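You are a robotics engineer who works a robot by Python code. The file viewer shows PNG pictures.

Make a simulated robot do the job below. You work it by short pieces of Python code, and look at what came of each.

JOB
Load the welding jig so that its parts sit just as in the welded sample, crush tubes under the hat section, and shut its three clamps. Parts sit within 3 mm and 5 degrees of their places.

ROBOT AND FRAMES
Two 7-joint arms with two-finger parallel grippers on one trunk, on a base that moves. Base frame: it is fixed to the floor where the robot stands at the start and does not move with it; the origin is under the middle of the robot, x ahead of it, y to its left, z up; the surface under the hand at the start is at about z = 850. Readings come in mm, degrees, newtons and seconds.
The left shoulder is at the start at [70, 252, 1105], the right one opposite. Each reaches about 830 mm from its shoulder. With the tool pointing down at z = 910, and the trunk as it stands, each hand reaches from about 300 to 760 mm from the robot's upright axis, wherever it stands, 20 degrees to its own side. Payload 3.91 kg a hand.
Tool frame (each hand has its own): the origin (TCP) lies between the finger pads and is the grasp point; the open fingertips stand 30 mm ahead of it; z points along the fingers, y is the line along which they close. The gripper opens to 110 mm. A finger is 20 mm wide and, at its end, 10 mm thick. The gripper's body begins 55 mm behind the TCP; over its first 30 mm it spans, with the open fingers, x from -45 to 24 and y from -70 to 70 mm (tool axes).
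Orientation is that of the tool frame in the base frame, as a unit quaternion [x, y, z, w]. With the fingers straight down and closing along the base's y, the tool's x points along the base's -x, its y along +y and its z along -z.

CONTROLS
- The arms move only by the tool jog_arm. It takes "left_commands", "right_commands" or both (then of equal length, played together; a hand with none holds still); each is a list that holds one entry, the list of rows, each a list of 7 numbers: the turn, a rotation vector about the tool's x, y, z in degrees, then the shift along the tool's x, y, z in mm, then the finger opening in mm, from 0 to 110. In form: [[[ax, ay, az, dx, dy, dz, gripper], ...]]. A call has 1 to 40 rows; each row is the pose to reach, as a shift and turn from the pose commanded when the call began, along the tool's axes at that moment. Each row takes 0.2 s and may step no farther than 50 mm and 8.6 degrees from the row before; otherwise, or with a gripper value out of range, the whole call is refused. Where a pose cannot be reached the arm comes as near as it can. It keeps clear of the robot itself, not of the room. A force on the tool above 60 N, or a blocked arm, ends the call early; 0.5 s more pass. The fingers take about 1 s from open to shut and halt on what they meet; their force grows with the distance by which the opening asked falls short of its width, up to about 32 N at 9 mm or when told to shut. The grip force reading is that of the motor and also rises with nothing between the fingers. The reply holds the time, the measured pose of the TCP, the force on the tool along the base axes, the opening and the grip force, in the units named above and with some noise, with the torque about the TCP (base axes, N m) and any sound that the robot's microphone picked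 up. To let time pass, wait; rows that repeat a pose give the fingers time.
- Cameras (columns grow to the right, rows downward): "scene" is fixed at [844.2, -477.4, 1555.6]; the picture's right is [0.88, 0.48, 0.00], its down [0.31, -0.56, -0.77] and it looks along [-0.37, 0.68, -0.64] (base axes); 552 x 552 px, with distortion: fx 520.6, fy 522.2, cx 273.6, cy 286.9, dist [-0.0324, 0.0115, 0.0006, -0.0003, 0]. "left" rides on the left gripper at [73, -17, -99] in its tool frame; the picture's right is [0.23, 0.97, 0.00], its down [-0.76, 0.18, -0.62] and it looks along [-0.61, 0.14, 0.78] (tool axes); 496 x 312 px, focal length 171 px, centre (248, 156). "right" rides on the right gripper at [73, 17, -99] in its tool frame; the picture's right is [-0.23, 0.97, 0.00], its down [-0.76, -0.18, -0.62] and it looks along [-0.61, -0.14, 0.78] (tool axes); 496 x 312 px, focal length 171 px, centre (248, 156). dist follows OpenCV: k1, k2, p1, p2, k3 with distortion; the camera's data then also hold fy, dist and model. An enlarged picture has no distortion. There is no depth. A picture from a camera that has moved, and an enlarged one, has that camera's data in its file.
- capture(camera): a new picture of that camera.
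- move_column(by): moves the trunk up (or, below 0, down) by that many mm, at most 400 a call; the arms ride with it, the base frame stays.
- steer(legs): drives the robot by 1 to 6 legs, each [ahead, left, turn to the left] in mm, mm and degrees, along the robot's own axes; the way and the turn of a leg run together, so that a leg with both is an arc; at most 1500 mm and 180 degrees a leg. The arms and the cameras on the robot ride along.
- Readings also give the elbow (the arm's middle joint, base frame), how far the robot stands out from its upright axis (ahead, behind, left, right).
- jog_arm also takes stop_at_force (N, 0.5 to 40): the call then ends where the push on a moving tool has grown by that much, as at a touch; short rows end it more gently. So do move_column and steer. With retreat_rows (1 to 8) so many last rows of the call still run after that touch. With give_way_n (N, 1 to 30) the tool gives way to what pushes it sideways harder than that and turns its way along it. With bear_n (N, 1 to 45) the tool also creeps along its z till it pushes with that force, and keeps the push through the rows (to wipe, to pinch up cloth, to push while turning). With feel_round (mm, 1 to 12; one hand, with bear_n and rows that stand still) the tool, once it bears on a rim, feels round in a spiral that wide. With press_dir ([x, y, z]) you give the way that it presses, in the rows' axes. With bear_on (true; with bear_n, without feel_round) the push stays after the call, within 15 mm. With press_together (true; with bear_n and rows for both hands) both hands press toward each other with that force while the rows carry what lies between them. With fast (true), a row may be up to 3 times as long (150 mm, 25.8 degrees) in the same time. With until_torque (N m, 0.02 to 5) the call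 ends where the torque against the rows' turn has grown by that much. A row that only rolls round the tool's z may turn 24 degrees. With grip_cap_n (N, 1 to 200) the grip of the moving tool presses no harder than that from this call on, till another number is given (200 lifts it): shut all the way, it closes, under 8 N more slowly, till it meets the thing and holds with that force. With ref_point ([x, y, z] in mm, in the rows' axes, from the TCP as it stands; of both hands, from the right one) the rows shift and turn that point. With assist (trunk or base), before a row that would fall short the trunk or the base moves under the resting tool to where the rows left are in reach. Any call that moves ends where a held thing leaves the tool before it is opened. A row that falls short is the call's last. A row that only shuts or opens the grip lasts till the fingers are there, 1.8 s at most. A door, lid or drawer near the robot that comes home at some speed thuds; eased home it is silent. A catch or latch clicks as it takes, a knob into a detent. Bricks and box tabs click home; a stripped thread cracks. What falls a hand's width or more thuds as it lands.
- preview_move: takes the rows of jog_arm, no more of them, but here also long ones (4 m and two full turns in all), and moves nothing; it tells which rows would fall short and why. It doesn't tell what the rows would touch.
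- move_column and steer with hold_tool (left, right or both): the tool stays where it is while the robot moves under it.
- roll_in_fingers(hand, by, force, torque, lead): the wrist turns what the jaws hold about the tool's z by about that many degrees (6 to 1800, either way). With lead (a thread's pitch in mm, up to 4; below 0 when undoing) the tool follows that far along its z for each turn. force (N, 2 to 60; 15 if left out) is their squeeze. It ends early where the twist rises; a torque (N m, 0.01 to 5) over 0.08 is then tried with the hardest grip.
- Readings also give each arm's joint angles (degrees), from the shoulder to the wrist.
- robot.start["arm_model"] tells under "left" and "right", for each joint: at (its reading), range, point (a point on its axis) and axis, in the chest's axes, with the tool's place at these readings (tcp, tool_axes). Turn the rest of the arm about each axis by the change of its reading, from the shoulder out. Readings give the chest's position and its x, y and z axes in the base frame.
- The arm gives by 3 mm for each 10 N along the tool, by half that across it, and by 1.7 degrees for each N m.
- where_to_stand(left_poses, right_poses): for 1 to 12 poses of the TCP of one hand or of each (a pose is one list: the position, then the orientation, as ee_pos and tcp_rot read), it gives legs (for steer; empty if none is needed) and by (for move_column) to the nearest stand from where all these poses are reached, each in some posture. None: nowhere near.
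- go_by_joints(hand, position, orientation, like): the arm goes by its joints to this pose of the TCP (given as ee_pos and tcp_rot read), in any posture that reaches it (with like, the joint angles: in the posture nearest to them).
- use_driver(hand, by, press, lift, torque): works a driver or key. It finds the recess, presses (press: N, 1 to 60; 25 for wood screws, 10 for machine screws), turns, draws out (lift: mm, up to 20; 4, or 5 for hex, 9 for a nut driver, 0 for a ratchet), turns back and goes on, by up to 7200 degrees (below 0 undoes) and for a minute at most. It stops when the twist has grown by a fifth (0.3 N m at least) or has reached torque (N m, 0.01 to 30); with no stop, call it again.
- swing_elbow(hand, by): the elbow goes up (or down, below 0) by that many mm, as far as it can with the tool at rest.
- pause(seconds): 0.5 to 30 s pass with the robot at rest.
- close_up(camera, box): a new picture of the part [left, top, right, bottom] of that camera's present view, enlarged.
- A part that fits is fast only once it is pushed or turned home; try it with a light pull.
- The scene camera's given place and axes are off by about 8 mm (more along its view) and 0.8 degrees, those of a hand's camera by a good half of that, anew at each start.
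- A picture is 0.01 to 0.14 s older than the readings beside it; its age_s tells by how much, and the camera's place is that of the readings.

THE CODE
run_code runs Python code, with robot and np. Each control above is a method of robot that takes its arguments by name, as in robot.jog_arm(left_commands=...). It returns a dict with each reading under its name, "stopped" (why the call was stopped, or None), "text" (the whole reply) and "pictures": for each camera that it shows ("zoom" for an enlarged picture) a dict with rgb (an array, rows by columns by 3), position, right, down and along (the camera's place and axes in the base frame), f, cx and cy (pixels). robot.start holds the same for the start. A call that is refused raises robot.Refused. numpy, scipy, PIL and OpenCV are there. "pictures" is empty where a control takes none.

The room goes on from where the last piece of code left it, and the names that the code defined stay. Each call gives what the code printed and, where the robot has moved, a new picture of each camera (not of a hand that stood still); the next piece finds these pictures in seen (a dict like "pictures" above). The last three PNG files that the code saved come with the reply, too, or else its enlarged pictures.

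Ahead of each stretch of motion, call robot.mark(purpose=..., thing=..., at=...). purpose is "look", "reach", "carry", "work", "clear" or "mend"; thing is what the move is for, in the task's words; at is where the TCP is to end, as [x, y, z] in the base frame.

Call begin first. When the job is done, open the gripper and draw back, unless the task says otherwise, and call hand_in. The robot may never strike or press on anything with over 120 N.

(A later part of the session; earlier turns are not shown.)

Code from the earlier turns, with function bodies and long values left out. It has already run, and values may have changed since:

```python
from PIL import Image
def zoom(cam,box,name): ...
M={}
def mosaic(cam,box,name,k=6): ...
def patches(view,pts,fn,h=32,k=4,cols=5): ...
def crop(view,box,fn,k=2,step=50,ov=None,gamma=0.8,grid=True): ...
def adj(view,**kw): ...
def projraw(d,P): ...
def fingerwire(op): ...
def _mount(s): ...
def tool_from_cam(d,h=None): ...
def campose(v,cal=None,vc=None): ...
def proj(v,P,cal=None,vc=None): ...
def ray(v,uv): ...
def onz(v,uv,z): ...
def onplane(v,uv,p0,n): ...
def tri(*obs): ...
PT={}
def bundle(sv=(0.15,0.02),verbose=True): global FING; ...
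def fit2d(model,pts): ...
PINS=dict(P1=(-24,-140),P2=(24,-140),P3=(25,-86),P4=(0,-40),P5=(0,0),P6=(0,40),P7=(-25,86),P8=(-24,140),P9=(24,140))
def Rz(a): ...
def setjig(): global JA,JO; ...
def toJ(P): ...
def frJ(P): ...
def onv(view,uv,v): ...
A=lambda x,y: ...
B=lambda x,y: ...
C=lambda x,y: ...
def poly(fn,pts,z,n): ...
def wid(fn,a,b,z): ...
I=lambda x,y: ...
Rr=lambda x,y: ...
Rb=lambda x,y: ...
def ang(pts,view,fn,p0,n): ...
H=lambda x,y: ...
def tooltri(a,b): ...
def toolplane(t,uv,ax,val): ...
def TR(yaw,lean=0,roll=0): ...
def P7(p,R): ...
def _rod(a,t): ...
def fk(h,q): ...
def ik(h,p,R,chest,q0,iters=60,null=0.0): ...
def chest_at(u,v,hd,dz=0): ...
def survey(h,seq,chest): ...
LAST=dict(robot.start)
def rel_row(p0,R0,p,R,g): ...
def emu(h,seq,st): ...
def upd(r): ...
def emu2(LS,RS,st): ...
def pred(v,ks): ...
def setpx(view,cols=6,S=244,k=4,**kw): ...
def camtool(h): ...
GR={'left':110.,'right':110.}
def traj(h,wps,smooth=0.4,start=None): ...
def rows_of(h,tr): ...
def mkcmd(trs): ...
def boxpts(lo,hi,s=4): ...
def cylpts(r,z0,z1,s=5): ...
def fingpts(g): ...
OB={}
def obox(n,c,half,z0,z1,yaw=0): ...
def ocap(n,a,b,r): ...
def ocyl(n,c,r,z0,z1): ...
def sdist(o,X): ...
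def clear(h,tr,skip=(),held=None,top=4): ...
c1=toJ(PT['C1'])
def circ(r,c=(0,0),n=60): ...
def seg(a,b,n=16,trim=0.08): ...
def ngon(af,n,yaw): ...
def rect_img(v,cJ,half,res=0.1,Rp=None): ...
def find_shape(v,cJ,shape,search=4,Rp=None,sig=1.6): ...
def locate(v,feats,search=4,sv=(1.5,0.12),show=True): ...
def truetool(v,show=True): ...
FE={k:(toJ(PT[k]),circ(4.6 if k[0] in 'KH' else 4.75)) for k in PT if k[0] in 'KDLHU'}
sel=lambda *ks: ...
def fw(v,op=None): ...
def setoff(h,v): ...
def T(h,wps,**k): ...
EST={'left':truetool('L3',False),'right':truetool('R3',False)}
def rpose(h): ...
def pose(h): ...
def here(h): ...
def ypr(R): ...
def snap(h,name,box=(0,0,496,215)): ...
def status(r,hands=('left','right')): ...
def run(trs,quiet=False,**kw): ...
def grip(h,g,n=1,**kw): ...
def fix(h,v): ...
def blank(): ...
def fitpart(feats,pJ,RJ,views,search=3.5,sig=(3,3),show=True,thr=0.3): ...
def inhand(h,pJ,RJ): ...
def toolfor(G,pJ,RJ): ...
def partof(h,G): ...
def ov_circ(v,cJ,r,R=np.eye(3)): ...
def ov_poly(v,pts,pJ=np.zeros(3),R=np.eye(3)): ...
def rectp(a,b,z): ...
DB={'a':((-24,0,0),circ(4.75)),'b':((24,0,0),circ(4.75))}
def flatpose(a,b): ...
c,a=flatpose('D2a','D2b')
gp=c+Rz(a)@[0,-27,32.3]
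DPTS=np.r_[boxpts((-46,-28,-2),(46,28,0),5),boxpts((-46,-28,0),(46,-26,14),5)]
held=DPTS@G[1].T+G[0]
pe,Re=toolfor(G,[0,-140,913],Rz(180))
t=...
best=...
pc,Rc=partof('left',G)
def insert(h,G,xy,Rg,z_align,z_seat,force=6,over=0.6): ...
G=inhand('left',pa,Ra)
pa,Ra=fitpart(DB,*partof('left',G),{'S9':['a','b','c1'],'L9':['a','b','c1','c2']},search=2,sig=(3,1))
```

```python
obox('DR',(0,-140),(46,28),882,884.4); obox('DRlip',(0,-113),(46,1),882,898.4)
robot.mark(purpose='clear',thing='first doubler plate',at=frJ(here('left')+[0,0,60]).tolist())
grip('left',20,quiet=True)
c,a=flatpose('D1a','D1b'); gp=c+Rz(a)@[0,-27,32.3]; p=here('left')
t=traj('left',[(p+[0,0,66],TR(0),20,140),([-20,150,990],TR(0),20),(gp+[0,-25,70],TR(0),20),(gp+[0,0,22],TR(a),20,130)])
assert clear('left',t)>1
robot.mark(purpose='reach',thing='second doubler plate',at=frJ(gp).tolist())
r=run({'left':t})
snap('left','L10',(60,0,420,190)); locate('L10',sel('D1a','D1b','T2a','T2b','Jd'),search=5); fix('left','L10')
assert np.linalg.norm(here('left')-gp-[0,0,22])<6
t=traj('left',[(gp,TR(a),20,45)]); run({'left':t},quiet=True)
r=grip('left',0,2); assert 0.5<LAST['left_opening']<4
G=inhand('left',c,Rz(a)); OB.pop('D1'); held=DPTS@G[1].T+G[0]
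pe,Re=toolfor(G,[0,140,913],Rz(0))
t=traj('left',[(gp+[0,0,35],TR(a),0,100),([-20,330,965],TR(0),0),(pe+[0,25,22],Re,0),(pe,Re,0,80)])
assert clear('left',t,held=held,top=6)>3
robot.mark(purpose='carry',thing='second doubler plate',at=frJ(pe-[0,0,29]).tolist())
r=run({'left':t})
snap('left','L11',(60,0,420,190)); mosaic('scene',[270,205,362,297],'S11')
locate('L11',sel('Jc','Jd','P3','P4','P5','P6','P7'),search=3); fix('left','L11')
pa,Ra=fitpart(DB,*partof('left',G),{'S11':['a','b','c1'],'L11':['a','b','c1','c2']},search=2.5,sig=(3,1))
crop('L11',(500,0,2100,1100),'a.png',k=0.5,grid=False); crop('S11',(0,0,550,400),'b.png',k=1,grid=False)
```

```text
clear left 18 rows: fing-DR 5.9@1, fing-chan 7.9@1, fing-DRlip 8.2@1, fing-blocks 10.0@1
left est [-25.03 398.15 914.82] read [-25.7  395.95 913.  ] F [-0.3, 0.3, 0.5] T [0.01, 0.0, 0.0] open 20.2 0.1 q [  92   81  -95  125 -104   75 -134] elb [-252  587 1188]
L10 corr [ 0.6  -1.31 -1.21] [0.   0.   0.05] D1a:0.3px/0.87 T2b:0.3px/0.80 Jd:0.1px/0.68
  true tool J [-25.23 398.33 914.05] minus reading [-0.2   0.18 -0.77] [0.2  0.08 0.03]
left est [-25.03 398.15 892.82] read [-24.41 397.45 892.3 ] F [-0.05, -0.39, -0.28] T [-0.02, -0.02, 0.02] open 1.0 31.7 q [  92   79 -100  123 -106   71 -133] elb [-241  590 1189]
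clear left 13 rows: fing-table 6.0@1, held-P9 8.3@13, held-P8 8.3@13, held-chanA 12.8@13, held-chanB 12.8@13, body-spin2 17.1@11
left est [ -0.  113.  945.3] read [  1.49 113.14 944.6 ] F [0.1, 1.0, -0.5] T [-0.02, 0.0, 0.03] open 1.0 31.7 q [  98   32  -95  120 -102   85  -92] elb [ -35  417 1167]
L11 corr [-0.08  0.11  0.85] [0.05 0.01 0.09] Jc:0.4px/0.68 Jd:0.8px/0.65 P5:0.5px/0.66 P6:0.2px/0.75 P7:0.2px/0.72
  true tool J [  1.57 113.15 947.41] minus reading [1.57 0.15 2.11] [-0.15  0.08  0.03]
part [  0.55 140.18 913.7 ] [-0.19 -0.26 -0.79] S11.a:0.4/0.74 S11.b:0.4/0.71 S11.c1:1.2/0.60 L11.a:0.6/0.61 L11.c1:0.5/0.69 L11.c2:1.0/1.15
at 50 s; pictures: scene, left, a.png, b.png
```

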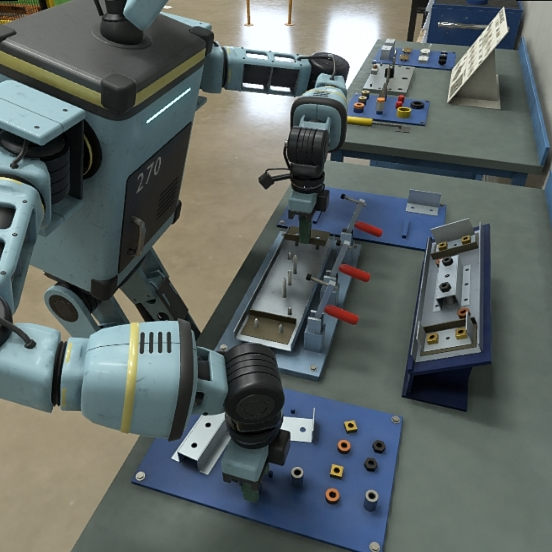

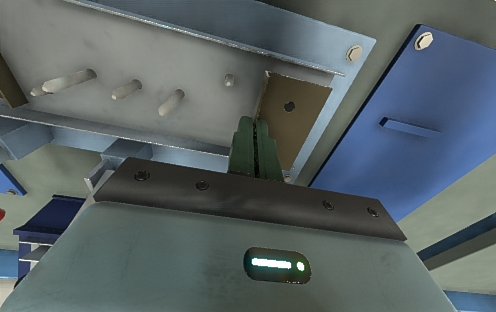

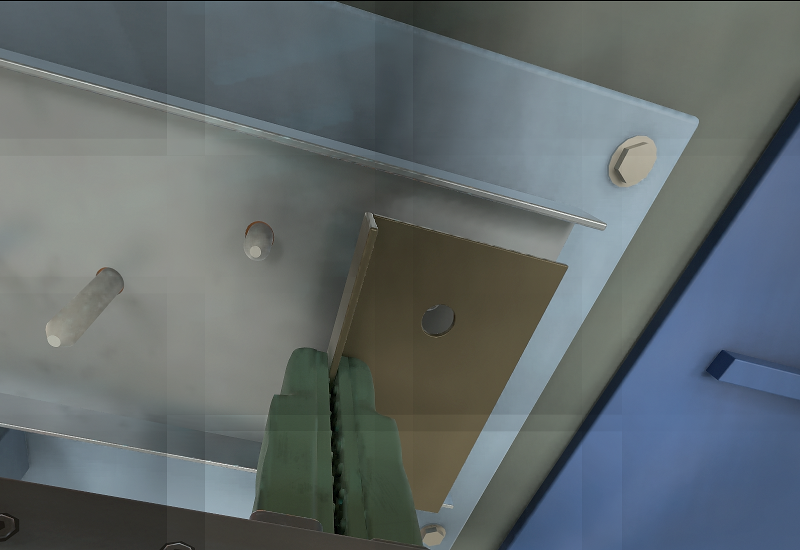

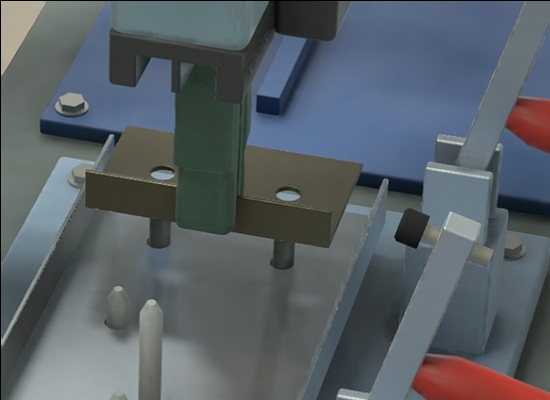

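```python
G=inhand('left',pa,Ra)
r=insert('left',G,(0,140),Rz(0),907,884.3,over=0.9)
snap('left','L12',(60,0,420,190)); mosaic('scene',[270,205,362,297],'S12')
locate('L12',sel('Jc','Jd','P8','P4','P5','P6','P7'),search=3); fix('left','L12')
pa,Ra=fitpart(DB,*partof('left',G),{'S12':['a','b'],'L12':['a','c2']},search=2,sig=(3,1))
crop('S12',(0,100,550,450),'a.png',k=1,grid=False)
obox('DL',(0,140),(46,28),882,884.4); obox('DLlip',(0,113),(46,1),882,898.4)
c,a=flatpose('La','Lb'); p=here('left')
print('leg inner face',toJ(onz('S0',(1620+745/2.6,500+306/2.6),860.5)),toJ(onz('S0',(1620+1231/2.6,500+377/2.6),860.5)),c)
def tipto(tipJ,R): return np.array(tipJ,float)-Rz(JA).T@R@[0,0,30]
for lean in (0,10,20):
    R=TR(a,lean); gp=tipto(c+Rz(a)@[0,21,20],R)
    t=traj('left',[(p+[0,0,45],TR(0),20,140),([15,230,975],TR(5),20),(gp+[-50,-40,60],TR(5,lean),20),(gp+[0,0,30],R,20,130),(gp,R,20,45)])
    clear('left',t); print(lean,robot.preview_move(**mkcmd({'left':t}))['text'])
```

```text
(estimate reset from readings)
STOPPED: stopped in row 10 (left hand): the force on the tool changed by as much as was asked; the commanded pose now lies on the row's line, as far along as the tool got
left est [  1.28 112.44 917.97] read [  0.8  112.14 916.2 ] F [0.6, 0.4, 0.3] T [0.01, -0.05, -0.01] open 1.0 32.1 q [  95   31  -97  118 -105   84  -92] elb [ -37  413 1148]
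NOTE ["stopped in row 10 (left hand): the force on the tool changed by as much as was asked; the commanded pose now lies on the row's line, as far along as the tool got"]
part est [  0.29 139.98 884.67]
L12 corr [ 0.01 -0.54 -0.84] [-0.02  0.06  0.11] Jc:0.4px/0.70 P8:0.7px/0.86 P5:0.0px/0.73 P6:0.1px/0.79 P7:0.3px/0.73
  true tool J [  0.43 112.11 917.62] minus reading [-0.86 -0.33 -0.35] [-0.02  0.05  0.08]
part [ -0.62 139.74 884.75] [ 0.09 -0.02 -0.09] S12.b:0.1/0.36 L12.a:0.1/0.37 L12.c2:0.1/0.91
leg inner face [195.04 442.33 860.5 ] [274.62 441.98 860.5 ] [234.99 422.47 860.51]
clear left 19 rows: fing-DLlip -1.0@1, fing-DL 5.4@1, fing-chan 7.4@1, fing-L 8.7@16
0 every row is in reach
clear left 19 rows: fing-DLlip -1.0@1, fing-DL 5.4@1, fing-chan 7.4@1, fing-L 8.7@16
10 every row is in reach
clear left 18 rows: fing-DLlip -1.0@1, fing-DL 5.6@1, fing-chan 7.6@1, fing-L 8.2@15
20 every row is in reach
at 53 s; pictures: scene, left, a.png
```

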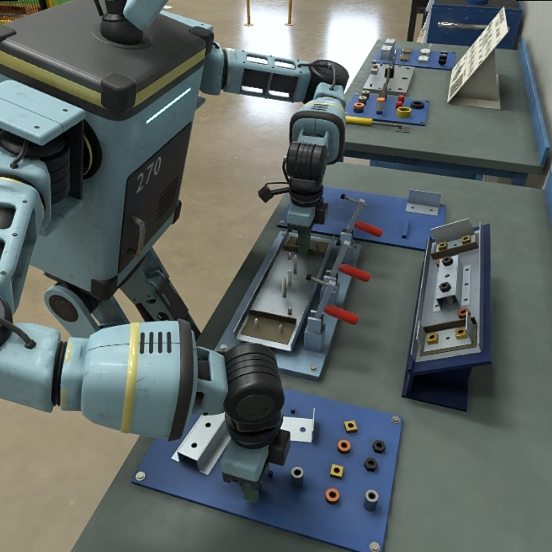

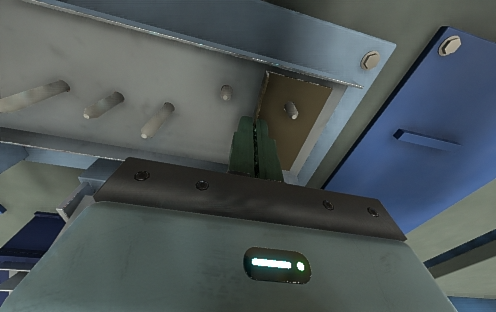

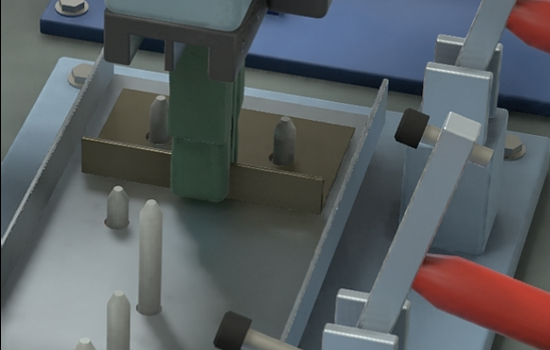

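```python
robot.mark(purpose='clear',thing='second doubler plate',at=frJ(here('left')+[0,0,45]).tolist())
grip('left',20,quiet=True); p=here('left')
R=TR(a,10); gp=tipto(c+Rz(a)@[0,20.8,20],R)
t=traj('left',[(p+[0,0,45],TR(0),20,140),([5,230,975],TR(5),20),(gp+[-50,-40,60],TR(5,10),20),(gp+[0,0,30],R,20,130)])
assert clear('left',t,top=7)>1
robot.mark(purpose='reach',thing='angle bracket',at=frJ(gp).tolist())
r=run({'left':t})
snap('left','L13',(60,0,420,190)); locate('L13',sel('La','Lb','T2c'),search=5); fix('left','L13'); print(gp)
assert np.linalg.norm(here('left')-gp-[0,0,30])<6
t=traj('left',[(gp,R,20,50)]); run({'left':t},quiet=True)
r=grip('left',0,2); assert 0.5<LAST['left_opening']<4
G=inhand('left',c,Rz(a)); OB.pop('L')
held=np.r_[boxpts((-40,-22,-2),(40,22,0),5),boxpts((-40,20,0),(40,22,40),5)]@G[1].T+G[0]
pe,Re=toolfor(G,[0,140,913],Rz(0))
t=traj('left',[(gp+[0,0,35],R,0,100),([20,300,992],TR(3,10),0),(pe+[0,25,22],Re,0),(pe,Re,0,80)])
assert clear('left',t,held=held,top=6)>3
robot.mark(purpose='carry',thing='angle bracket',at=frJ(pe-[0,0,27]).tolist())
r=run({'left':t})
snap('left','L14',(60,0,420,190)); mosaic('scene',[270,205,362,297],'S14')
locate('L14',sel('Jc','Jd','T2a','P5','P6','P7'),search=3); fix('left','L14')
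pa,Ra=fitpart(DB,*partof('left',G),{'S14':['a','b'],'L14':['a','b']},search=2.5,sig=(3,1))
crop('L14',(500,0,2100,1100),'a.png',k=0.5,grid=False); crop('S14',(0,0,550,400),'b.png',k=1,grid=False)
```

```text
clear left 15 rows: fing-DL 5.7@1, fing-chan 7.5@1, fing-DLlip 8.4@1, fing-blocks 9.6@1, fing-P9 11.3@2, fing-P8 12.0@2, fing-L 12.1@15
left est [229.8  443.27 940.06] read [226.67 443.51 938.6 ] F [-1.5, 0.5, 0.1] T [-0.01, 0.0, -0.01] open 20.2 0.0 q [  97   52  -90   69  -96   72 -161] elb [-103  510 1176]
L13 corr [ 0.03 -1.31 -1.24] [-0.04  0.01 -0.16] La:0.7px/1.06 Lb:0.6px/0.63 T2c:0.6px/0.73
  true tool J [226.53 442.93 937.61] minus reading [-3.27 -0.34 -2.44] [-0.2   0.21  0.33]
[229.8  443.27 910.06]
left est [229.8  443.27 910.06] read [230.2  444.49 911.  ] F [-0.19, -0.07, -0.16] T [-0.01, -0.03, 0.0] open 1.2 32.2 q [  94   50  -90   67  -97   68 -162] elb [ -98  501 1164]
clear left 15 rows: held-P9 8.3@15, held-P8 8.3@15, held-DLlip 13.2@15, held-chanB 16.8@15, held-chanA 16.8@15, fing-table 22.0@1
left est [ -5.21 160.8  962.54] read [ -4.8  162.46 960.4 ] F [-0.3, -0.2, -0.1] T [0.0, 0.0, -0.02] open 1.2 31.7 q [  98   42  -94  132 -112   87  -90] elb [ -66  468 1174]
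L14 corr [-0.4  -0.41 -0.35] [-0.09  0.02  0.03] Jc:0.6px/0.52 T2a:0.3px/0.91 P6:0.2px/0.85 P7:0.3px/0.68
  true tool J [ -4.08 162.27 962.34] minus reading [ 1.13  1.47 -0.2 ] [ 0.01 -0.1  -0.03]
part [  0.07 141.24 910.69] [0.05 0.2  0.01] S14.a:0.2/0.52 S14.b:0.6/0.49 L14.a:0.1/0.95 L14.b:0.1/0.96
at 62 s; pictures: scene, left, a.png, b.png
```

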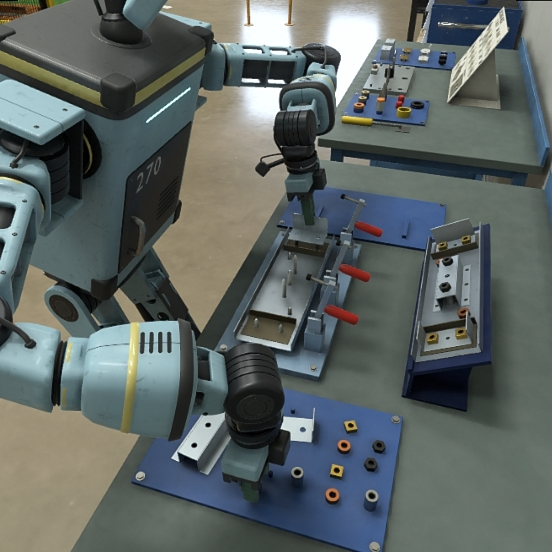

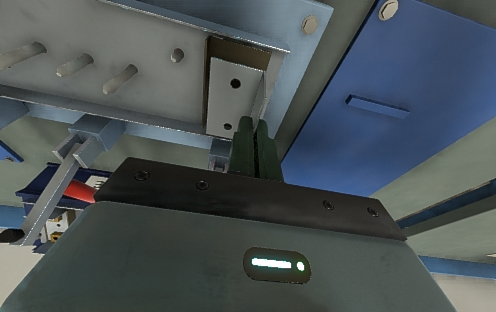

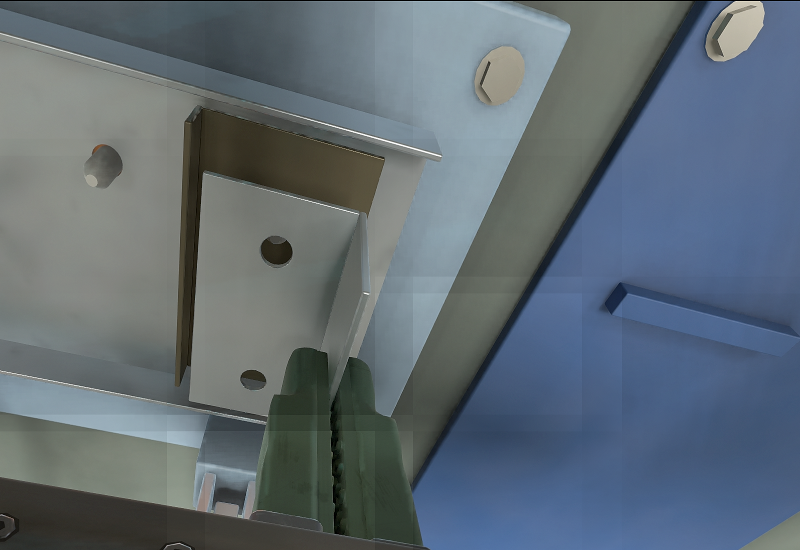

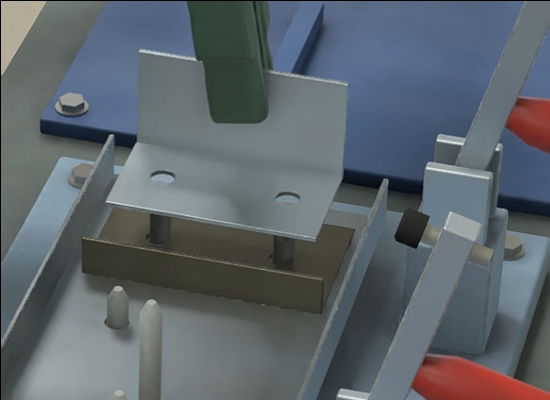

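```python
def status(r,hands=('left','right')):
    if r.get('stopped'): print('STOPPED:',r['stopped'][:110])
    for h in hands:
        p,R=rpose(h)
        print(h,'est',here(h),'read',toJ(p),'F',r.get(h+'_mean force') or LAST[h+'_contact_force'],'open',LAST[h+'_opening'],LAST[h+'_finger_force'],'q',np.round(LAST[h+'_joint angles']).astype(int),'elb',np.round(toJ(LAST[h+'_elbow'])).astype(int))
    known=('time_s','left_','right_','trunk travel','robot x','stands out','chest','left joints allow','right joints allow','stopped in')
    ex=[l for l in r['text'].split('\n') if not l.startswith(known)]
    if ex: print('NOTE',ex)
G=inhand('left',pa,Ra)
r=insert('left',G,(0,140),Rz(0),906.5,886.6,over=0.6)
snap('left','L15',(60,0,420,190)); mosaic('scene',[270,205,362,297],'S15')
locate('L15',sel('Jc','T2a','P8','P9','P5','P6','P7'),search=3); fix('left','L15')
pa,Ra=fitpart(DB,*partof('left',G),{'S15':['a','b'],'L15':['a','b']},search=2,sig=(3,1))
crop('S15',(0,50,550,400),'a.png',k=1,grid=False)
snap('right','R15',(180,0,420,190)); locate('R15',sel('N1','N2','C1','U2')); fix('right','R15'); print(c1)
```

```text
left est [ -4.31 161.05 937.63] read [ -5.34 160.62 936.5 ] F [0.8, 0.4, -0.7] open 1.2 32.2 q [  95   42  -96  130 -116   85  -90] elb [ -69  466 1160]
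part est [  0. 140. 886.]
L15 corr [-0.12  0.92 -0.01] [-0.02  0.05  0.03] Jc:1.0px/0.48 T2a:0.4px/0.88 P8:0.4px/0.45 P9:0.2px/0.87 P6:0.4px/0.89 P7:0.3px/0.73
  true tool J [ -4.61 161.58 938.37] minus reading [-0.3   0.54  0.74] [0.03 0.15 0.06]
part [ -0.4  140.51 886.86] [0.02 0.3  0.03] S15.a:0.4/0.57 S15.b:0.3/0.54 L15.a:0.1/0.66 L15.b:0.2/0.74
R15 corr [ 0.26 -0.11  0.36] [ 0.11 -0.02 -0.1 ] N1:0.6px/1.11 N2:0.4px/0.93 C1:1.4px/0.89 U2:0.1px/0.98
  true tool J [  77.72 -435.35  901.58] minus reading [ 0.2  -0.23 -0.19] [-0.03 -0.02  0.01]
[  77.42 -436.06  885.86]
at 64 s; pictures: scene, left, a.png
```

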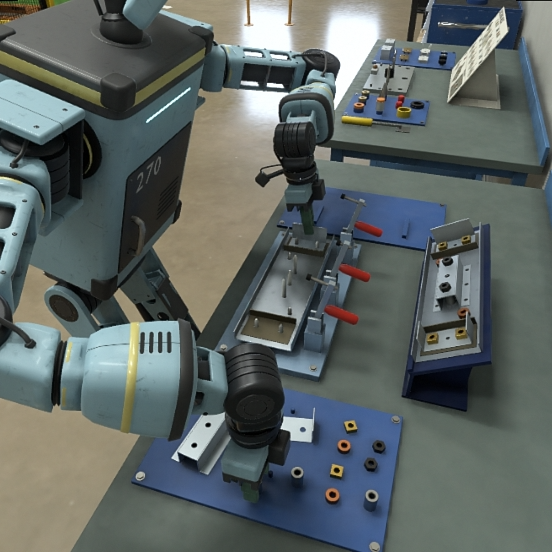

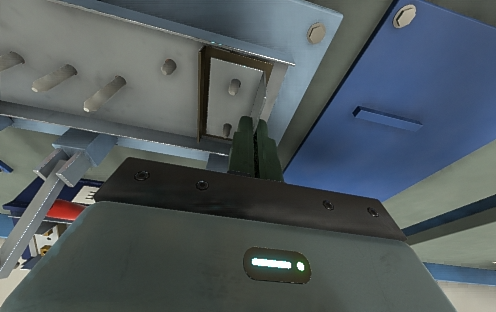

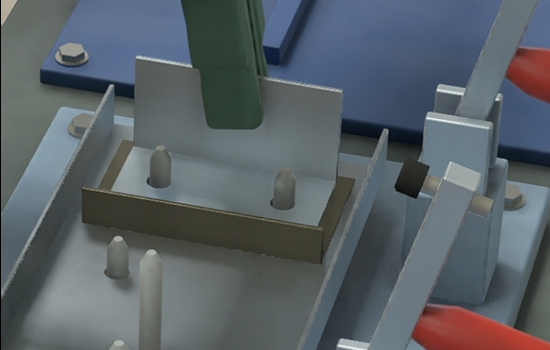

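```python
obox('Lf',(0,140),(40,22),884,886.7); obox('Lleg',(0,161.2),(40,1.1),884,926.8)
pk=np.array([-40,400,1040.])
robot.mark(purpose='clear',thing='angle bracket',at=frJ(pk).tolist())
grip('left',20,quiet=True); p=here('left')
t=traj('left',[(p+[-5,0,45],TR(0,10),20,140),(pk,TR(-22,15),20)])
assert clear('left',t)>1
run({'left':t})
HT=dict(C=27.4,R=9.8,N=9.1,X=9.1); RAD=dict(C=8.8,R=10,N=11.8,X=10)
SH=dict(C=np.r_[circ(5.45),circ(8.6)],R=np.r_[circ(5.35),circ(9.85)],N=np.r_[circ(4.8),ngon(16.65,4,0)],X=np.r_[circ(4.6),ngon(17.35,6,90)])
def heldpts(k,G): return cylpts(RAD[k[0]],-HT[k[0]],0,3)@G[1].T+G[0]
robot.mark(purpose='reach',thing='first crush tube',at=frJ(here('right')).tolist())
r=grip('right',0,2); assert 13<LAST['right_opening']<19
p=here('right'); G=inhand('right',[c1[0],p[1],c1[2]],np.eye(3)); OB.pop('C1'); FE.pop('C1')
pe,Re=toolfor(G,[0,40,928.6+9+27.4],Rz(0))
t=traj('right',[(p+[0,0,50],TR(0),0,120),([15,-300,990],TR(0),0),([-10,-150,1000],TR(0),0),(pe+[0,-20,18],Re,0),(pe,Re,0,80)])
assert clear('right',t,held=heldpts('C1',G),top=6)>3
robot.mark(purpose='carry',thing='first crush tube',at=frJ(pe-[0,0,55]).tolist())
r=run({'right':t})
snap('right','R16',(60,0,440,190)); snap('left','L16',(0,0,300,190)); mosaic('scene',[250,205,342,297],'S16')
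locate('R16',sel('Jc','P1','P3','P4','P5','P6','P7','P8'),search=4); fix('right','R16')
locate('L16',sel('Jc','T2a','Ja','P1','P4','P5','P6','P7'),search=4); fix('left','L16')
pc,Rc=partof('right',G); print(pc)
for vs in (['R16','S16'],['R16','S16','L16']):
    pa,Ra=fitpart({'t':((0,0,0),SH['C'])},pc,Rc,{v:['t'] for v in vs},search=2,sig=(1,.1))
def tubeov(v,p,k): return [ov_circ(v,p,RAD[k]-.1),ov_circ(v,p-[0,0,HT[k]],RAD[k]-.1)]
def multi(views,cJ,ovf,fn='a.png',mm=32,S=380):
    out=Image.new('RGB',(S*len(views),S))
    for i,v in enumerate(views):
        uv=proj(v,frJ(cJ))[0]; p,R=campose(v); h=mm*M[v]['f']/((frJ(cJ)-p)@R[:,2])
        crop(v,(uv[0]-h,uv[1]-h,uv[0]+h,uv[1]+h),'/tmp/_t.bmp',k=S/2/h,grid=False,ov=ovf(v)); out.paste(Image.open('/tmp/_t.bmp'),(i*S,0))
    out.save(fn)
multi(['R16','S16','L16'],pa-[0,0,25],lambda v:tubeov(v,pa,'C')+[ov_circ(v,FE['P6'][0],1.7)])
```

```text
clear left 10 rows: fing-Lleg 7.9@2, fing-P8 12.5@1, fing-P9 14.1@1, fing-Lf 22.5@1
left est [ -40.  400. 1040.] read [ -41.38  399.72 1040.4 ] F [0.1, -0.3, 0.3] open 19.8 0.1 q [ 102   96  -84  138  -94   76 -160] elb [-335  601 1221]
right est [  77.72 -435.35  901.58] read [  77.12 -436.13  900.9 ] F [-0.02, 0.26, 0.04] open 15.7 32.2 q [  90   71  -91   96  -98   75 -153] elb [-198 -541 1177]
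clear right 17 rows: fing-peg2 7.4@1, held-P6 10.2@17, fing-table 15.2@1, fing-N2 17.9@1, fing-P6 22.4@17, held-peg2 25.7@3
right est [  0.3   40.   980.72] read [ -0.87  40.89 978.9 ] F [0.9, 0.2, -1.1] open 15.7 31.9 q [ 98  10 -89 106 -99  92 -85] elb [  -2 -266 1162]
R16 corr [-0.44  0.57  1.26] [-0.15  0.03 -0.07] P1:0.2px/0.90 P3:0.1px/0.75 P4:0.1px/0.65 P5:0.4px/0.64 P7:0.4px/0.81 P8:0.3px/0.66
  true tool J [ -0.68  40.83 980.73] minus reading [-0.98  0.83  0.01] [-0.26  0.01  0.  ]
L16 corr [-0.14 -0.53 -0.95] [-0.    0.05  0.09] Jc:0.6px/0.59 T2a:0.4px/0.60 P4:0.2px/0.88 P5:0.5px/0.71 P6:0.2px/0.64 P7:0.5px/0.73
  true tool J [ -42.01  399.37 1041.01] minus reading [-2.01 -0.63  1.01] [0.12 0.06 0.08]
[ -0.98  40.76 965.01]
part [ -0.8   40.73 965.14] [ 0.    0.01 -0.26] R16.t:0.0/0.71
part [ -0.8   40.73 965.14] [ 0.    0.01 -0.26] R16.t:0.0/0.71
at 72 s; pictures: scene, right, left, a.png
```

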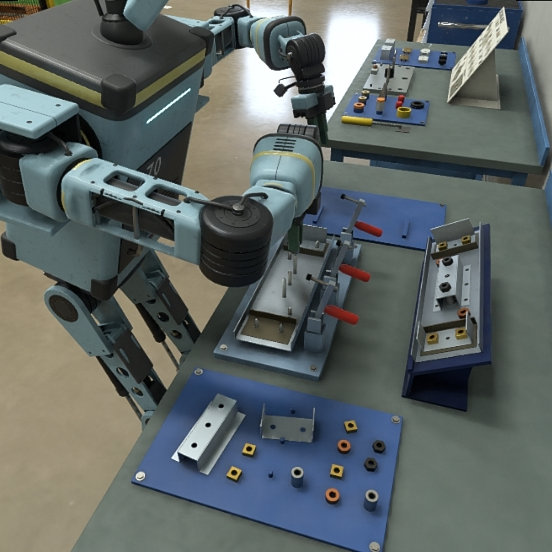

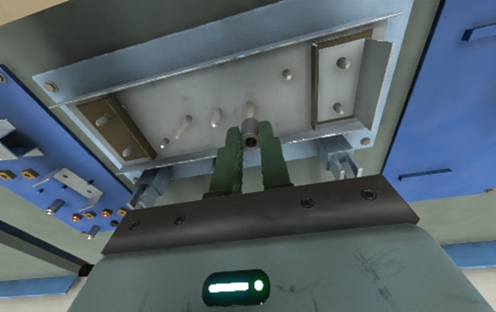

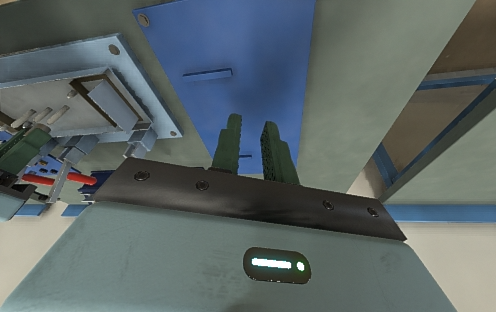

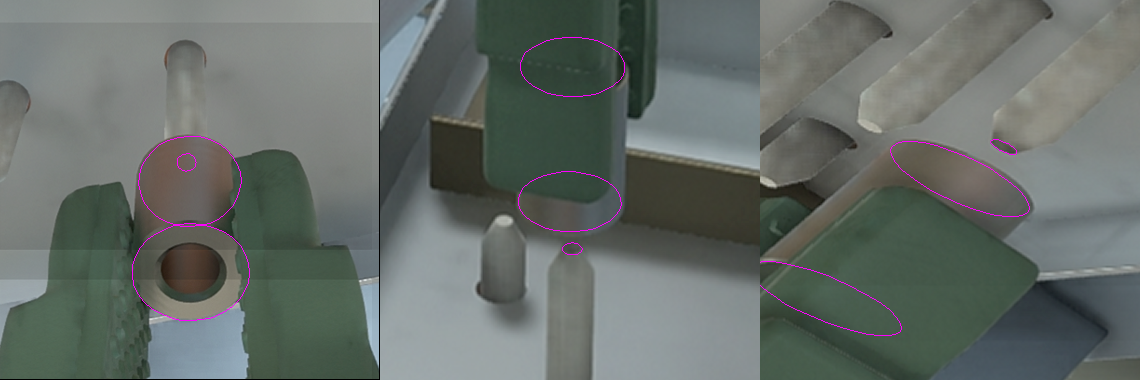

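```python
G=inhand('right',pa,Ra)
r=insert('right',G,(0,40),Rz(0),958,909.9,force=7,over=0.6)
def check_seat(k,pin,feats,tag):
    snap('right','Rc',(60,0,440,190)); 
    locate('Rc',sel(*feats),search=3); fix('right','Rc')
    pa,Ra=fitpart({'t':((0,0,0),SH[k])},*partof('right',G),{'Rc':['t']},search=2,sig=(.7,.1))
    uv=proj(dict(M['S0'],f=520.6,cx=273.6,cy=286.9),frJ(pa))[0]; mosaic('scene',[uv[0]-45,uv[1]-45,uv[0]+45,uv[1]+45],'Sc')
    multi(['Rc','Sc'],pa-[0,0,HT[k]/2],lambda v:[],S=300)
    return pa
check_seat('C','P6',('P1','P3','P4','P5','P6','P7','P8'),'')
```

```text
right est [  0.12  40.03 924.89] read [ -0.7   39.54 925.9 ] F [-3.3, 1.1, 3.0] open 15.7 31.5 q [  93   10  -93  104 -104   88  -86] elb [ -10 -270 1134]
part est [  0.   40.  909.3]
Rc corr [0.95 0.83 1.32] [ 0.   -0.02 -0.15] P3:0.2px/0.85 P4:0.3px/0.68 P5:1.0px/0.51 P6:0.1px/0.44 P7:0.6px/0.74 P8:0.4px/0.76
  true tool J [  0.09  39.59 926.49] minus reading [-0.03 -0.44  1.59] [0.07 0.1  0.06]
part [ -0.01  39.64 910.92] [0.06 0.1  0.07] Rc.t:0.0/0.38
at 75 s; pictures: scene, right, a.png
```

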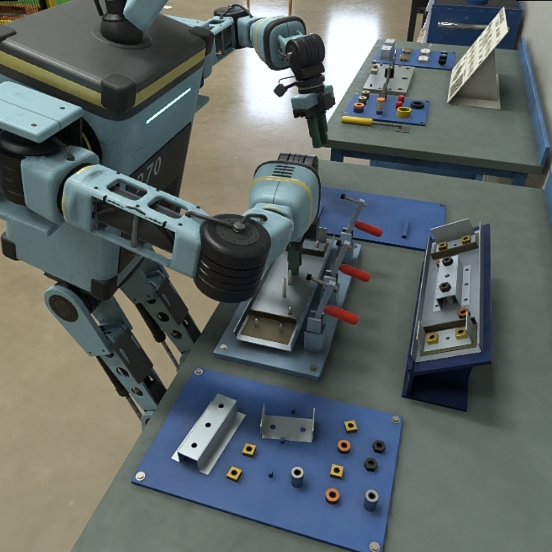

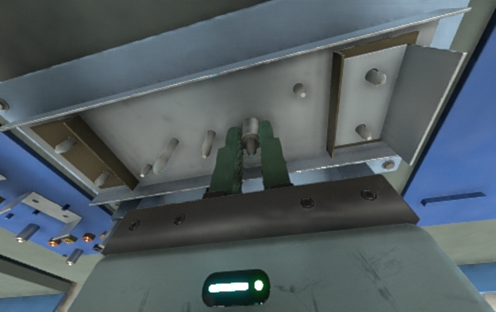

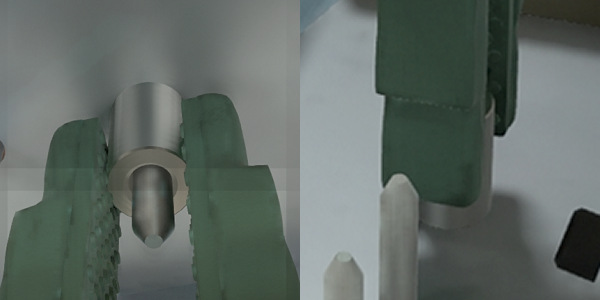

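```python
TRAYF=['H1','H2','H3','N1','N2','N3','N4','C2','C3','R1','R2','X1','X2','U1','U2','T1a','T1b','T1c','T1d']
def go_pick(prev,rel,name,k,yaw,lean=0,tipz=None,rise=50,via=None,op=30,shift=0,extra=()):
    "let go of prev, go over part k, locate"
    global PK
    h='right'; c=toJ(PT[k]); R=TR(yaw,lean)
    tip=np.array([c[0],c[1],tipz])+Rz(yaw)@[-shift,0,0]; gp=tipto(tip,R); up=np.array([0,0,c[2]-tipz+13])
    p=here(h); g0=GR[h]; GR[h]=rel
    W=[(p+[0,0,rise],EST[h][1],rel,130)]+[(w[0],w[1],op) for w in via]+[(gp+up+[-12,12,30],R,op),(gp+up,R,op,110)]
    t=traj(h,W); d=clear(h,t); GR[h]=g0
    pv=robot.preview_move(**mkcmd({h:t+[(frJ(gp),R,op)]}))['text']; assert 'every row' in pv,pv
    assert d>1
    robot.mark(purpose='clear',thing=prev,at=frJ(p+[0,0,rise]).tolist()); grip(h,rel,quiet=True)
    robot.mark(purpose='reach',thing=name,at=frJ(gp).tolist()); r=run({h:t}); assert not r['stopped']
    snap(h,'Rp',(100,0,420,190)); locate('Rp',sel(*[f for f in TRAYF if f in FE and visible('Rp',FE[f][0])]),search=5); fix(h,'Rp')
    PK=dict(k=k,gp=gp,R=R,op=op,c=c,yaw=yaw,name=name)
    assert np.linalg.norm(here(h)-gp-up)<6
def visible(v,cJ,m=5):
    "is the sight line clear of the own fingers and body"
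    tp,tR=tool_from_cam(M[v]); a=tR.T@(campose(v,vc={})[0]-tp); b=tR.T@(frJ(cJ)-tp); X=a+(b-a)*np.linspace(0,1,200)[:,None]; g=M[v]['open']/2
    x,y,z=np.abs(X[:,0]),np.abs(X[:,1]),X[:,2]
    return not (((x<10+m)&(y>g-m)&(y<g+15+m)&(z<30+m)&(z>-60))|((x<24+2)&(y<56+2)&(z<-55+2))).any()
def take_to(pin,yaw,via,hover=9):
    global G
    h='right'; k=PK['k']
    t=traj(h,[(PK['gp'],PK['R'],PK['op'],45)]); assert clear(h,t,top=3)>0.5
    r=run({h:t},quiet=True); assert not r['stopped']
    r=grip(h,0,2); assert 13<LAST['right_opening']<21
    p,R=EST[h]; G=inhand(h,PK['c'],Rz(PK['yaw'])); OB.pop(k); FE.pop(k)
    pe,Re=toolfor(G,[*PINS[pin],PT[pin][2]+hover+HT[k[0]]],Rz(yaw))
    t=traj(h,[(here(h)+[0,0,45],R,0,120)]+[(w[0],w[1],0) for w in via]+[(pe+[-3,-14,20],Re,0),(pe,Re,0,80)])
    assert clear(h,t,held=heldpts(k,G))>3
    robot.mark(purpose='carry',thing=PK['name'],at=frJ(toolfor(G,[*PINS[pin],SEAT[k[0]]],Rz(yaw))[0]).tolist())
    r=run({h:t}); assert not r['stopped']
    PK.update(pin=pin,pyaw=yaw); measure()
def measure():
    global pa,Ra
    h='right'; k=PK['k'][0]; pin=PK['pin']
    snap(h,'Rh',(40,0,460,190))
    locate('Rh',sel(*[f for f in JIGF if f!=pin and visible('Rh',FE[f][0],3)]),search=4); fix(h,'Rh')
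    pc,Rc=partof(h,G)
    pa,Ra=fitpart({'t':((0,0,0),SH[k])},pc,Rc,{'Rh':['t']},search=2.5,sig=(1,1,.7,.1,.1,.1)); print('  shift in hand',pa-pc)
    uv=proj(dict(M['S0'],f=520.6,cx=273.6,cy=286.9),frJ(pa-[0,0,HT[k]]))[0]; mosaic('scene',[uv[0]-45,uv[1]-45,uv[0]+45,uv[1]+45],'Sh')
    multi(['Rh','Sh'],pa-[0,0,HT[k]*.8],lambda v:partov(v,pa,Ra,k)+[ov_circ(v,toJ(PT[pin]),1.7)],mm=26 if k=='C' else 20,S=330)
def partov(v,p,R,k):
    if k in 'CR': return tubeov(v,p,k)
    n,af,y=(4,16.65,0) if k=='N' else (6,17.35,90)
    a=np.radians(y)+np.pi/n+np.arange(n+1)*2*np.pi/n; V_=af/2/np.cos(np.pi/n)*np.c_[np.cos(a),np.sin(a),0*a]
    return [ov_poly(v,V_,p,R),ov_poly(v,V_-[0,0,HT[k]],p,R)]
def put(over=1.2,force=7):
    global G
    k=PK['k'][0]; pin=PK['pin']; G=inhand('right',pa,Ra)
    r=insert('right',G,PINS[pin],Rz(PK['pyaw']),PT[pin][2]+HT[k]+2,SEAT[k],force=force,over=over)
    snap('right','Rc',(40,0,460,190)); locate('Rc',sel(*[f for f in JIGF if visible('Rc',FE[f][0],3)]),search=3); fix('right','Rc')
    pb,Rb_=fitpart({'t':((0,0,0),SH[k])},*partof('right',G),{'Rc':['t']},search=2,sig=(.7,.1),thr=0.2)
    uv=proj(dict(M['S0'],f=520.6,cx=273.6,cy=286.9),frJ(pb))[0]; mosaic('scene',[uv[0]-45,uv[1]-45,uv[0]+45,uv[1]+45],'Sc')
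    multi(['Rc','Sc'],pb-[0,0,HT[k]/2],lambda v:[],S=260,mm=24)
    if k=='N': obox('on'+pin+k,PINS[pin],(8.3,8.3),SEAT[k]-HT[k],SEAT[k])
    else: ocyl('on'+pin+k,PINS[pin],RAD[k] if k!='X' else 8.8,SEAT[k]-HT[k],SEAT[k])
SEAT=dict(C=909.9,R=892.3,N=895.7,X=921.6)
JIGF=['Ja','Jc']+list(PINS)
ocyl('onP6C',PINS['P6'],8.8,882,910)
go_pick('first crush tube',26,'second crush tube','C2',0,tipz=872,rise=55,via=[([-5,-150,985],TR(0)),([30,-290,985],TR(0))])
take_to('P5',0,[([30,-290,985],TR(0)),([-8,-150,998],TR(0))])
```

```text
clear right 17 rows: fing-onP6C 3.9@1, fing-P6 6.0@3, fing-P5 9.8@1, fing-C2 14.3@17
right est [ 130.08 -408.59  928.88] read [ 128.36 -408.65  925.4 ] F [0.3, -0.3, -0.5] open 28.7 0.1 q [  92   62  -87   88  -96   80 -154] elb [-154 -520 1173]
Rp corr [-1.31  0.75  0.63] [ 0.22 -0.01 -0.02] N1:0.2px/0.93 N2:2.1px/0.97 N3:1.6px/0.94 C2:1.0px/0.77 R1:1.1px/0.61 R2:0.6px/0.71 U1:0.7px/1.26 U2:0.6px/1.15
  true tool J [ 128.97 -408.82  926.51] minus reading [-1.11 -0.24 -2.37] [ 0.19 -0.02  0.03]
clear right 5 rows: fing-C2 5.9@3, fing-table 13.6@5, fing-peg2 29.5@5
right est [ 130.08 -408.59  902.  ] read [ 131.15 -408.95  899.8 ] F [0.07, 0.03, 0.24] open 16.6 32.3 q [  90   60  -88   86  -98   77 -154] elb [-152 -510 1161]
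clear right 16 rows: held-P5 10.2@16, fing-table 15.6@1, held-P4 16.2@14, fing-P6 21.7@16
right est [ -0.     0.   971.15] read [  2.77  -0.62 968.9 ] F [0.2, 0.0, -0.9] open 16.6 31.5 q [  98   17  -90  111 -100   91  -87] elb [  -9 -308 1161]
Rh corr [ 0.36 -0.12  1.65] [-0.09 -0.02 -0.11] Ja:0.5px/0.59 P1:0.6px/0.99 P2:0.1px/0.96 P3:0.1px/0.70 P4:0.2px/0.55 P6:0.2px/0.57 P7:0.7px/0.73 P8:0.4px/0.79 P9:0.1px/0.72
  true tool J [  2.93  -1.03 970.09] minus reading [ 2.93 -1.03 -1.07] [-0.04 -0.1  -0.01]
part [  2.9   -1.31 953.97] [-0.01 -0.1  -0.04] Rh.t:0.0/0.71
  shift in hand [-0.06 -0.27 -0.  ]
at 86 s; pictures: scene, right, a.png
```

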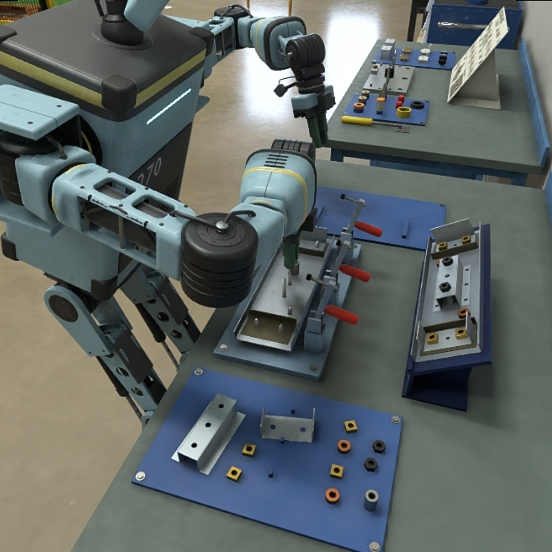

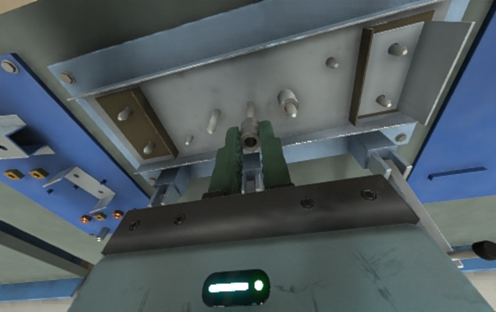

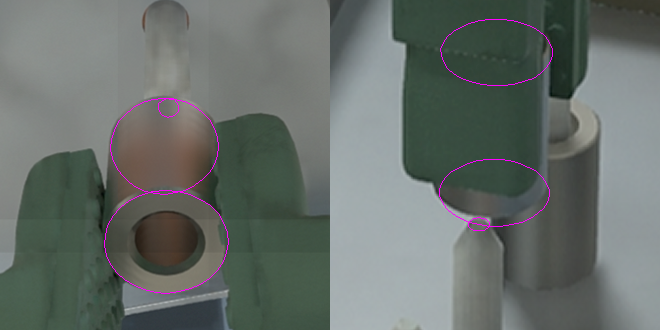

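```python
def lowrim(k,v,pJ,RJ):
    d=RJ.T@(toJ(campose(v)[0])-pJ); d=d[:2]/np.linalg.norm(d[:2])
    s={'C':circ(8.6,n=120),'R':circ(9.85,n=120),'N':ngon(16.65,4,0),'X':ngon(17.35,6,90)}[k]
    return s[s[:,2:]@d>0.35]
def fit_small(k,pc,Rc,hv,others,sig=(1.5,1.5,1.5,.1,.1,.1)):
    F_={'t':((0,0,0),SH[k])}; V_={hv:['t']}
    for v in [hv]+others:
        F_['b'+v]=((0,0,-HT[k]),lowrim(k,v,pc,Rc)); V_.setdefault(v,[]).append('b'+v)
    return fitpart(F_,pc,Rc,V_,search=3,sig=sig)
snap('left','Lh',(0,20,200,190)); locate('Lh',sel('Jc','T2a','P4','P5','P6','P7'),search=3)
pb,Rb_=fit_small('C',pa,Ra,'Rh',['Sh'])
pa,Ra=fit_small('C',pb,Rb_,'Rh',['Sh','Lh'])
multi(['Rh','Sh','Lh'],pa-[0,0,22],lambda v:partov(v,pa,Ra,'C')+[ov_circ(v,toJ(PT['P5']),1.7)],mm=24,S=300)
```

```text
Lh corr [-0.42 -0.28 -0.15] [ 0.    0.03 -0.  ] Jc:0.1px/0.61 P4:0.2px/0.85 P5:0.3px/0.31 P6:0.2px/0.64 P7:0.5px/0.80
  true tool J [ -42.13  399.67 1041.17] minus reading [-0.12  0.29  0.15] [ 0.01 -0.03  0.03]
part [  1.96  -1.08 955.24] [-0.01 -0.07 -0.02] Rh.t:0.7/0.71 Rh.bRh:2.0/0.45 Sh.bSh:0.1/0.67
part [  2.08  -1.09 955.06] [-0.01 -0.04  0.01] Rh.t:0.7/0.71 Rh.bRh:2.0/0.44 Sh.bSh:0.6/0.66 Lh.bLh:0.5/0.50
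at 86 s; pictures: a.png
```

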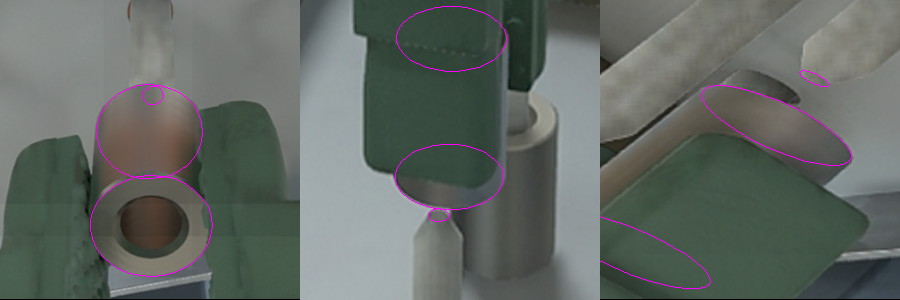

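```python
put()
for i in range(3):
    q,s=find_shape('S0',np.r_[OB[f'peg{i}'][1][:2],867.5],circ(2.7),2); q2,s2=find_shape('R2',q,circ(2.7),1.5)
    P=toJ(tri(('S0',proj('S0',frJ(q))[0]),('R2',proj('R2',frJ(q2))[0]))); print(q,s,q2,s2,P); FE[f'peg{i}']=(q,circ(2.7))
TRAYF+=['peg0','peg1','peg2']
def take_to(pin,yaw,via,hover=9):
    global G
    h='right'; k=PK['k']
    t=traj(h,[(PK['gp'],PK['R'],PK['op'],45)]); assert clear(h,t,top=3)>0.5
    r=run({h:t},quiet=True); assert not r['stopped']
    r=grip(h,0,2); assert 13<LAST['right_opening']<21
    OB.pop(k); FE.pop(k)
    snap(h,'Rg',(0,0,496,200)); locate('Rg',sel(*[f for f in TRAYF if f in FE and visible('Rg',FE[f][0])]),search=3.5); fix(h,'Rg')
    pc,Rc=fitpart({'t':((0,0,0),SH[k[0]])},PK['c'],Rz(PK['yaw']),{'Rg':['t']},search=3,sig=(2,2,.05,.01,.01,.01))
    p,R=EST[h]; G=inhand(h,pc,Rc)
    pe,Re=toolfor(G,[*PINS[pin],PT[pin][2]+hover+HT[k[0]]],Rz(yaw))
    t=traj(h,[(here(h)+[0,0,45],R,0,120)]+[(w[0],w[1],0) for w in via]+[(pe+[-3,-14,20],Re,0),(pe,Re,0,80)])
    assert clear(h,t,held=heldpts(k,G))>2
    robot.mark(purpose='carry',thing=PK['name'],at=frJ(toolfor(G,[*PINS[pin],SEAT[k[0]]],Rz(yaw))[0]).tolist())
    r=run({h:t}); assert not r['stopped']
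    PK.update(pin=pin,pyaw=yaw); measure()
```

```text
right est [  0.86   0.06 923.73] read [ -0.24   0.13 923.9 ] F [-0.3, -0.1, 3.6] open 15.9 32.4 q [  94   17  -94  109 -105   87  -87] elb [ -13 -308 1135]
part est [ -0.   -0.  908.7]
Rc corr [-0.68 -0.21  1.27] [-0.12  0.05 -0.02] P1:0.4px/0.95 P2:0.1px/0.94 P3:0.3px/0.75 P4:0.4px/0.63 P5:0.4px/0.54 P6:0.5px/0.63 P7:0.6px/0.73 P8:0.4px/0.93 P9:0.2px/0.95
  true tool J [  0.16   0.44 925.12] minus reading [-0.7   0.38  1.4 ] [-0.03 -0.05 -0.03]
part [ -0.15   0.31 910.44] [-0.03 -0.05 -0.03] Rc.t:0.1/0.44
[  89.64 -288.78  867.5 ] 0.44050414989623754 [  90.71 -289.    867.5 ] 0.41065230675732195 [  89.99 -290.04  869.27]
[  89.66 -348.89  867.5 ] 0.815297219566118 [  90.37 -349.09  867.5 ] 0.6038142354015166 [  89.9  -349.5   868.56]
[  89.64 -408.91  867.5 ] 0.5960820535705411 [  90.39 -409.58  867.5 ] 0.4575669302921363 [  89.89 -409.64  868.78]
at 89 s; pictures: scene, right, a.png
```

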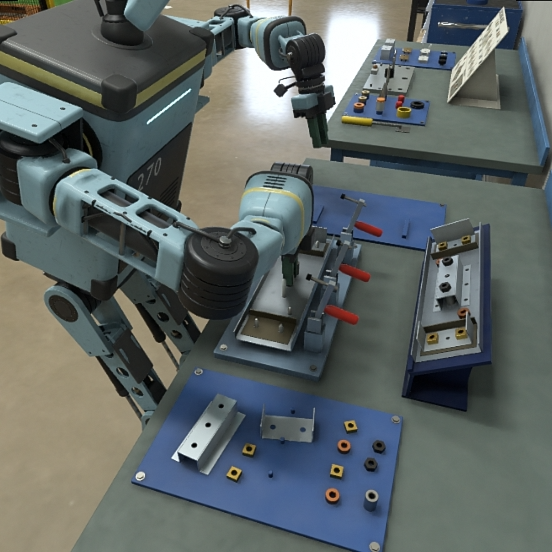

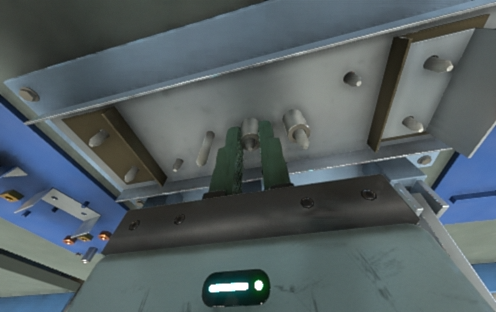

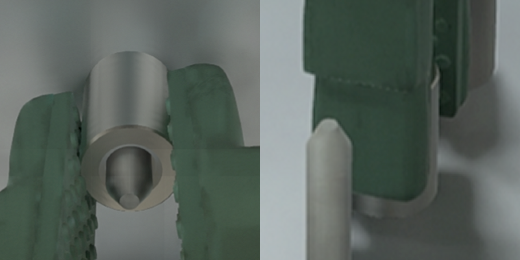

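```python
for i in range(3): FE[f'peg{i}']=(np.array([89.9,-289.5-60*i,868.5]),circ(2.7)); ocyl(f'peg{i}',(89.9,-289.5-60*i),3.7,858,868.6)
SEAT['C']=910.1
go_pick('second crush tube',26,'third crush tube','C3',-12,tipz=873,rise=55,via=[([-5,-150,985],TR(0)),([45,-280,985],TR(-4))])
take_to('P4',0,[([45,-280,990],TR(-4)),([-8,-160,1003],TR(0))])
pb,Rb_=fit_small('C',pa,Ra,'Rh',['Sh'])
```

```text
clear right 18 rows: fing-onP5C 3.8@1, fing-P6 7.7@1, fing-onP6C 7.8@1, fing-P4 8.6@1
right est [ 237.76 -412.69  928.87] read [ 235.37 -410.4   927.9 ] F [0.1, -0.6, -0.3] open 28.8 0.1 q [  96   41  -87   52  -94   82 -158] elb [ -68 -437 1166]
Rp corr [-1.94  1.02  1.42] [ 0.12 -0.01 -0.06] N4:1.9px/1.08 C3:1.0px/0.68 R1:1.4px/0.98 R2:0.5px/0.88 X1:0.5px/0.76 X2:1.1px/0.73
  true tool J [ 235.67 -410.84  928.07] minus reading [-2.09  1.85 -0.8 ] [-0.1   0.17 -0.09]
clear right 5 rows: fing-C3 5.4@3, fing-table 14.6@5, fing-X2 26.1@5
right est [ 237.76 -412.69  903.  ] read [ 239.33 -414.88  902.  ] F [-0.21, -0.09, -0.16] open 15.7 32.1 q [  94   40  -87   48  -94   79 -160] elb [ -66 -426 1152]
Rg corr [-0.4   0.71  0.98] [-0.08  0.03 -0.07] N4:1.4px/1.15 R1:2.9px/0.66 R2:1.5px/0.87 X1:0.7px/0.80 X2:0.7px/0.78 T1c:0.6px/0.61
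  true tool J [ 239.18 -414.35  902.81] minus reading [ 1.42 -1.66 -0.19] [-0.08 -0.24 -0.06]
part [ 237.8  -414.15  885.88] [-12.   0.   0.] Rg.t:0.0/0.75
clear right 17 rows: held-P4 10.2@17, fing-table 16.3@1, fing-P4 23.6@17, held-table 29.0@3
right est [  1.39 -39.91 981.93] read [  1.11 -39.96 982.8 ] F [0.3, 0.2, -1.0] open 15.7 31.7 q [ 99  24 -89 116 -98  91 -88] elb [ -20 -349 1172]
Rh corr [-0.68  0.56  0.04] [-0.05  0.01 -0.06] Ja:0.3px/0.45 P1:0.4px/0.96 P2:0.0px/0.96 P5:0.2px/0.59 P6:0.1px/0.59 P7:0.7px/0.82 P8:0.3px/0.88 P9:0.1px/0.83
  true tool J [  1.01 -40.29 982.53] minus reading [-0.38 -0.38  0.6 ] [-0.02  0.12  0.15]
part [ -0.41 -40.4  965.6 ] [ 0.15  0.12 -0.02] Rh.t:0.0/0.69
  shift in hand [ 0.01 -0.01  0.  ]
part [ -0.64 -40.38 965.79] [ 0.15  0.15 -0.02] Rh.t:0.6/0.69 Rh.bRh:1.7/0.88 Sh.bSh:0.3/0.76
at 99 s; pictures: scene, right, a.png
```

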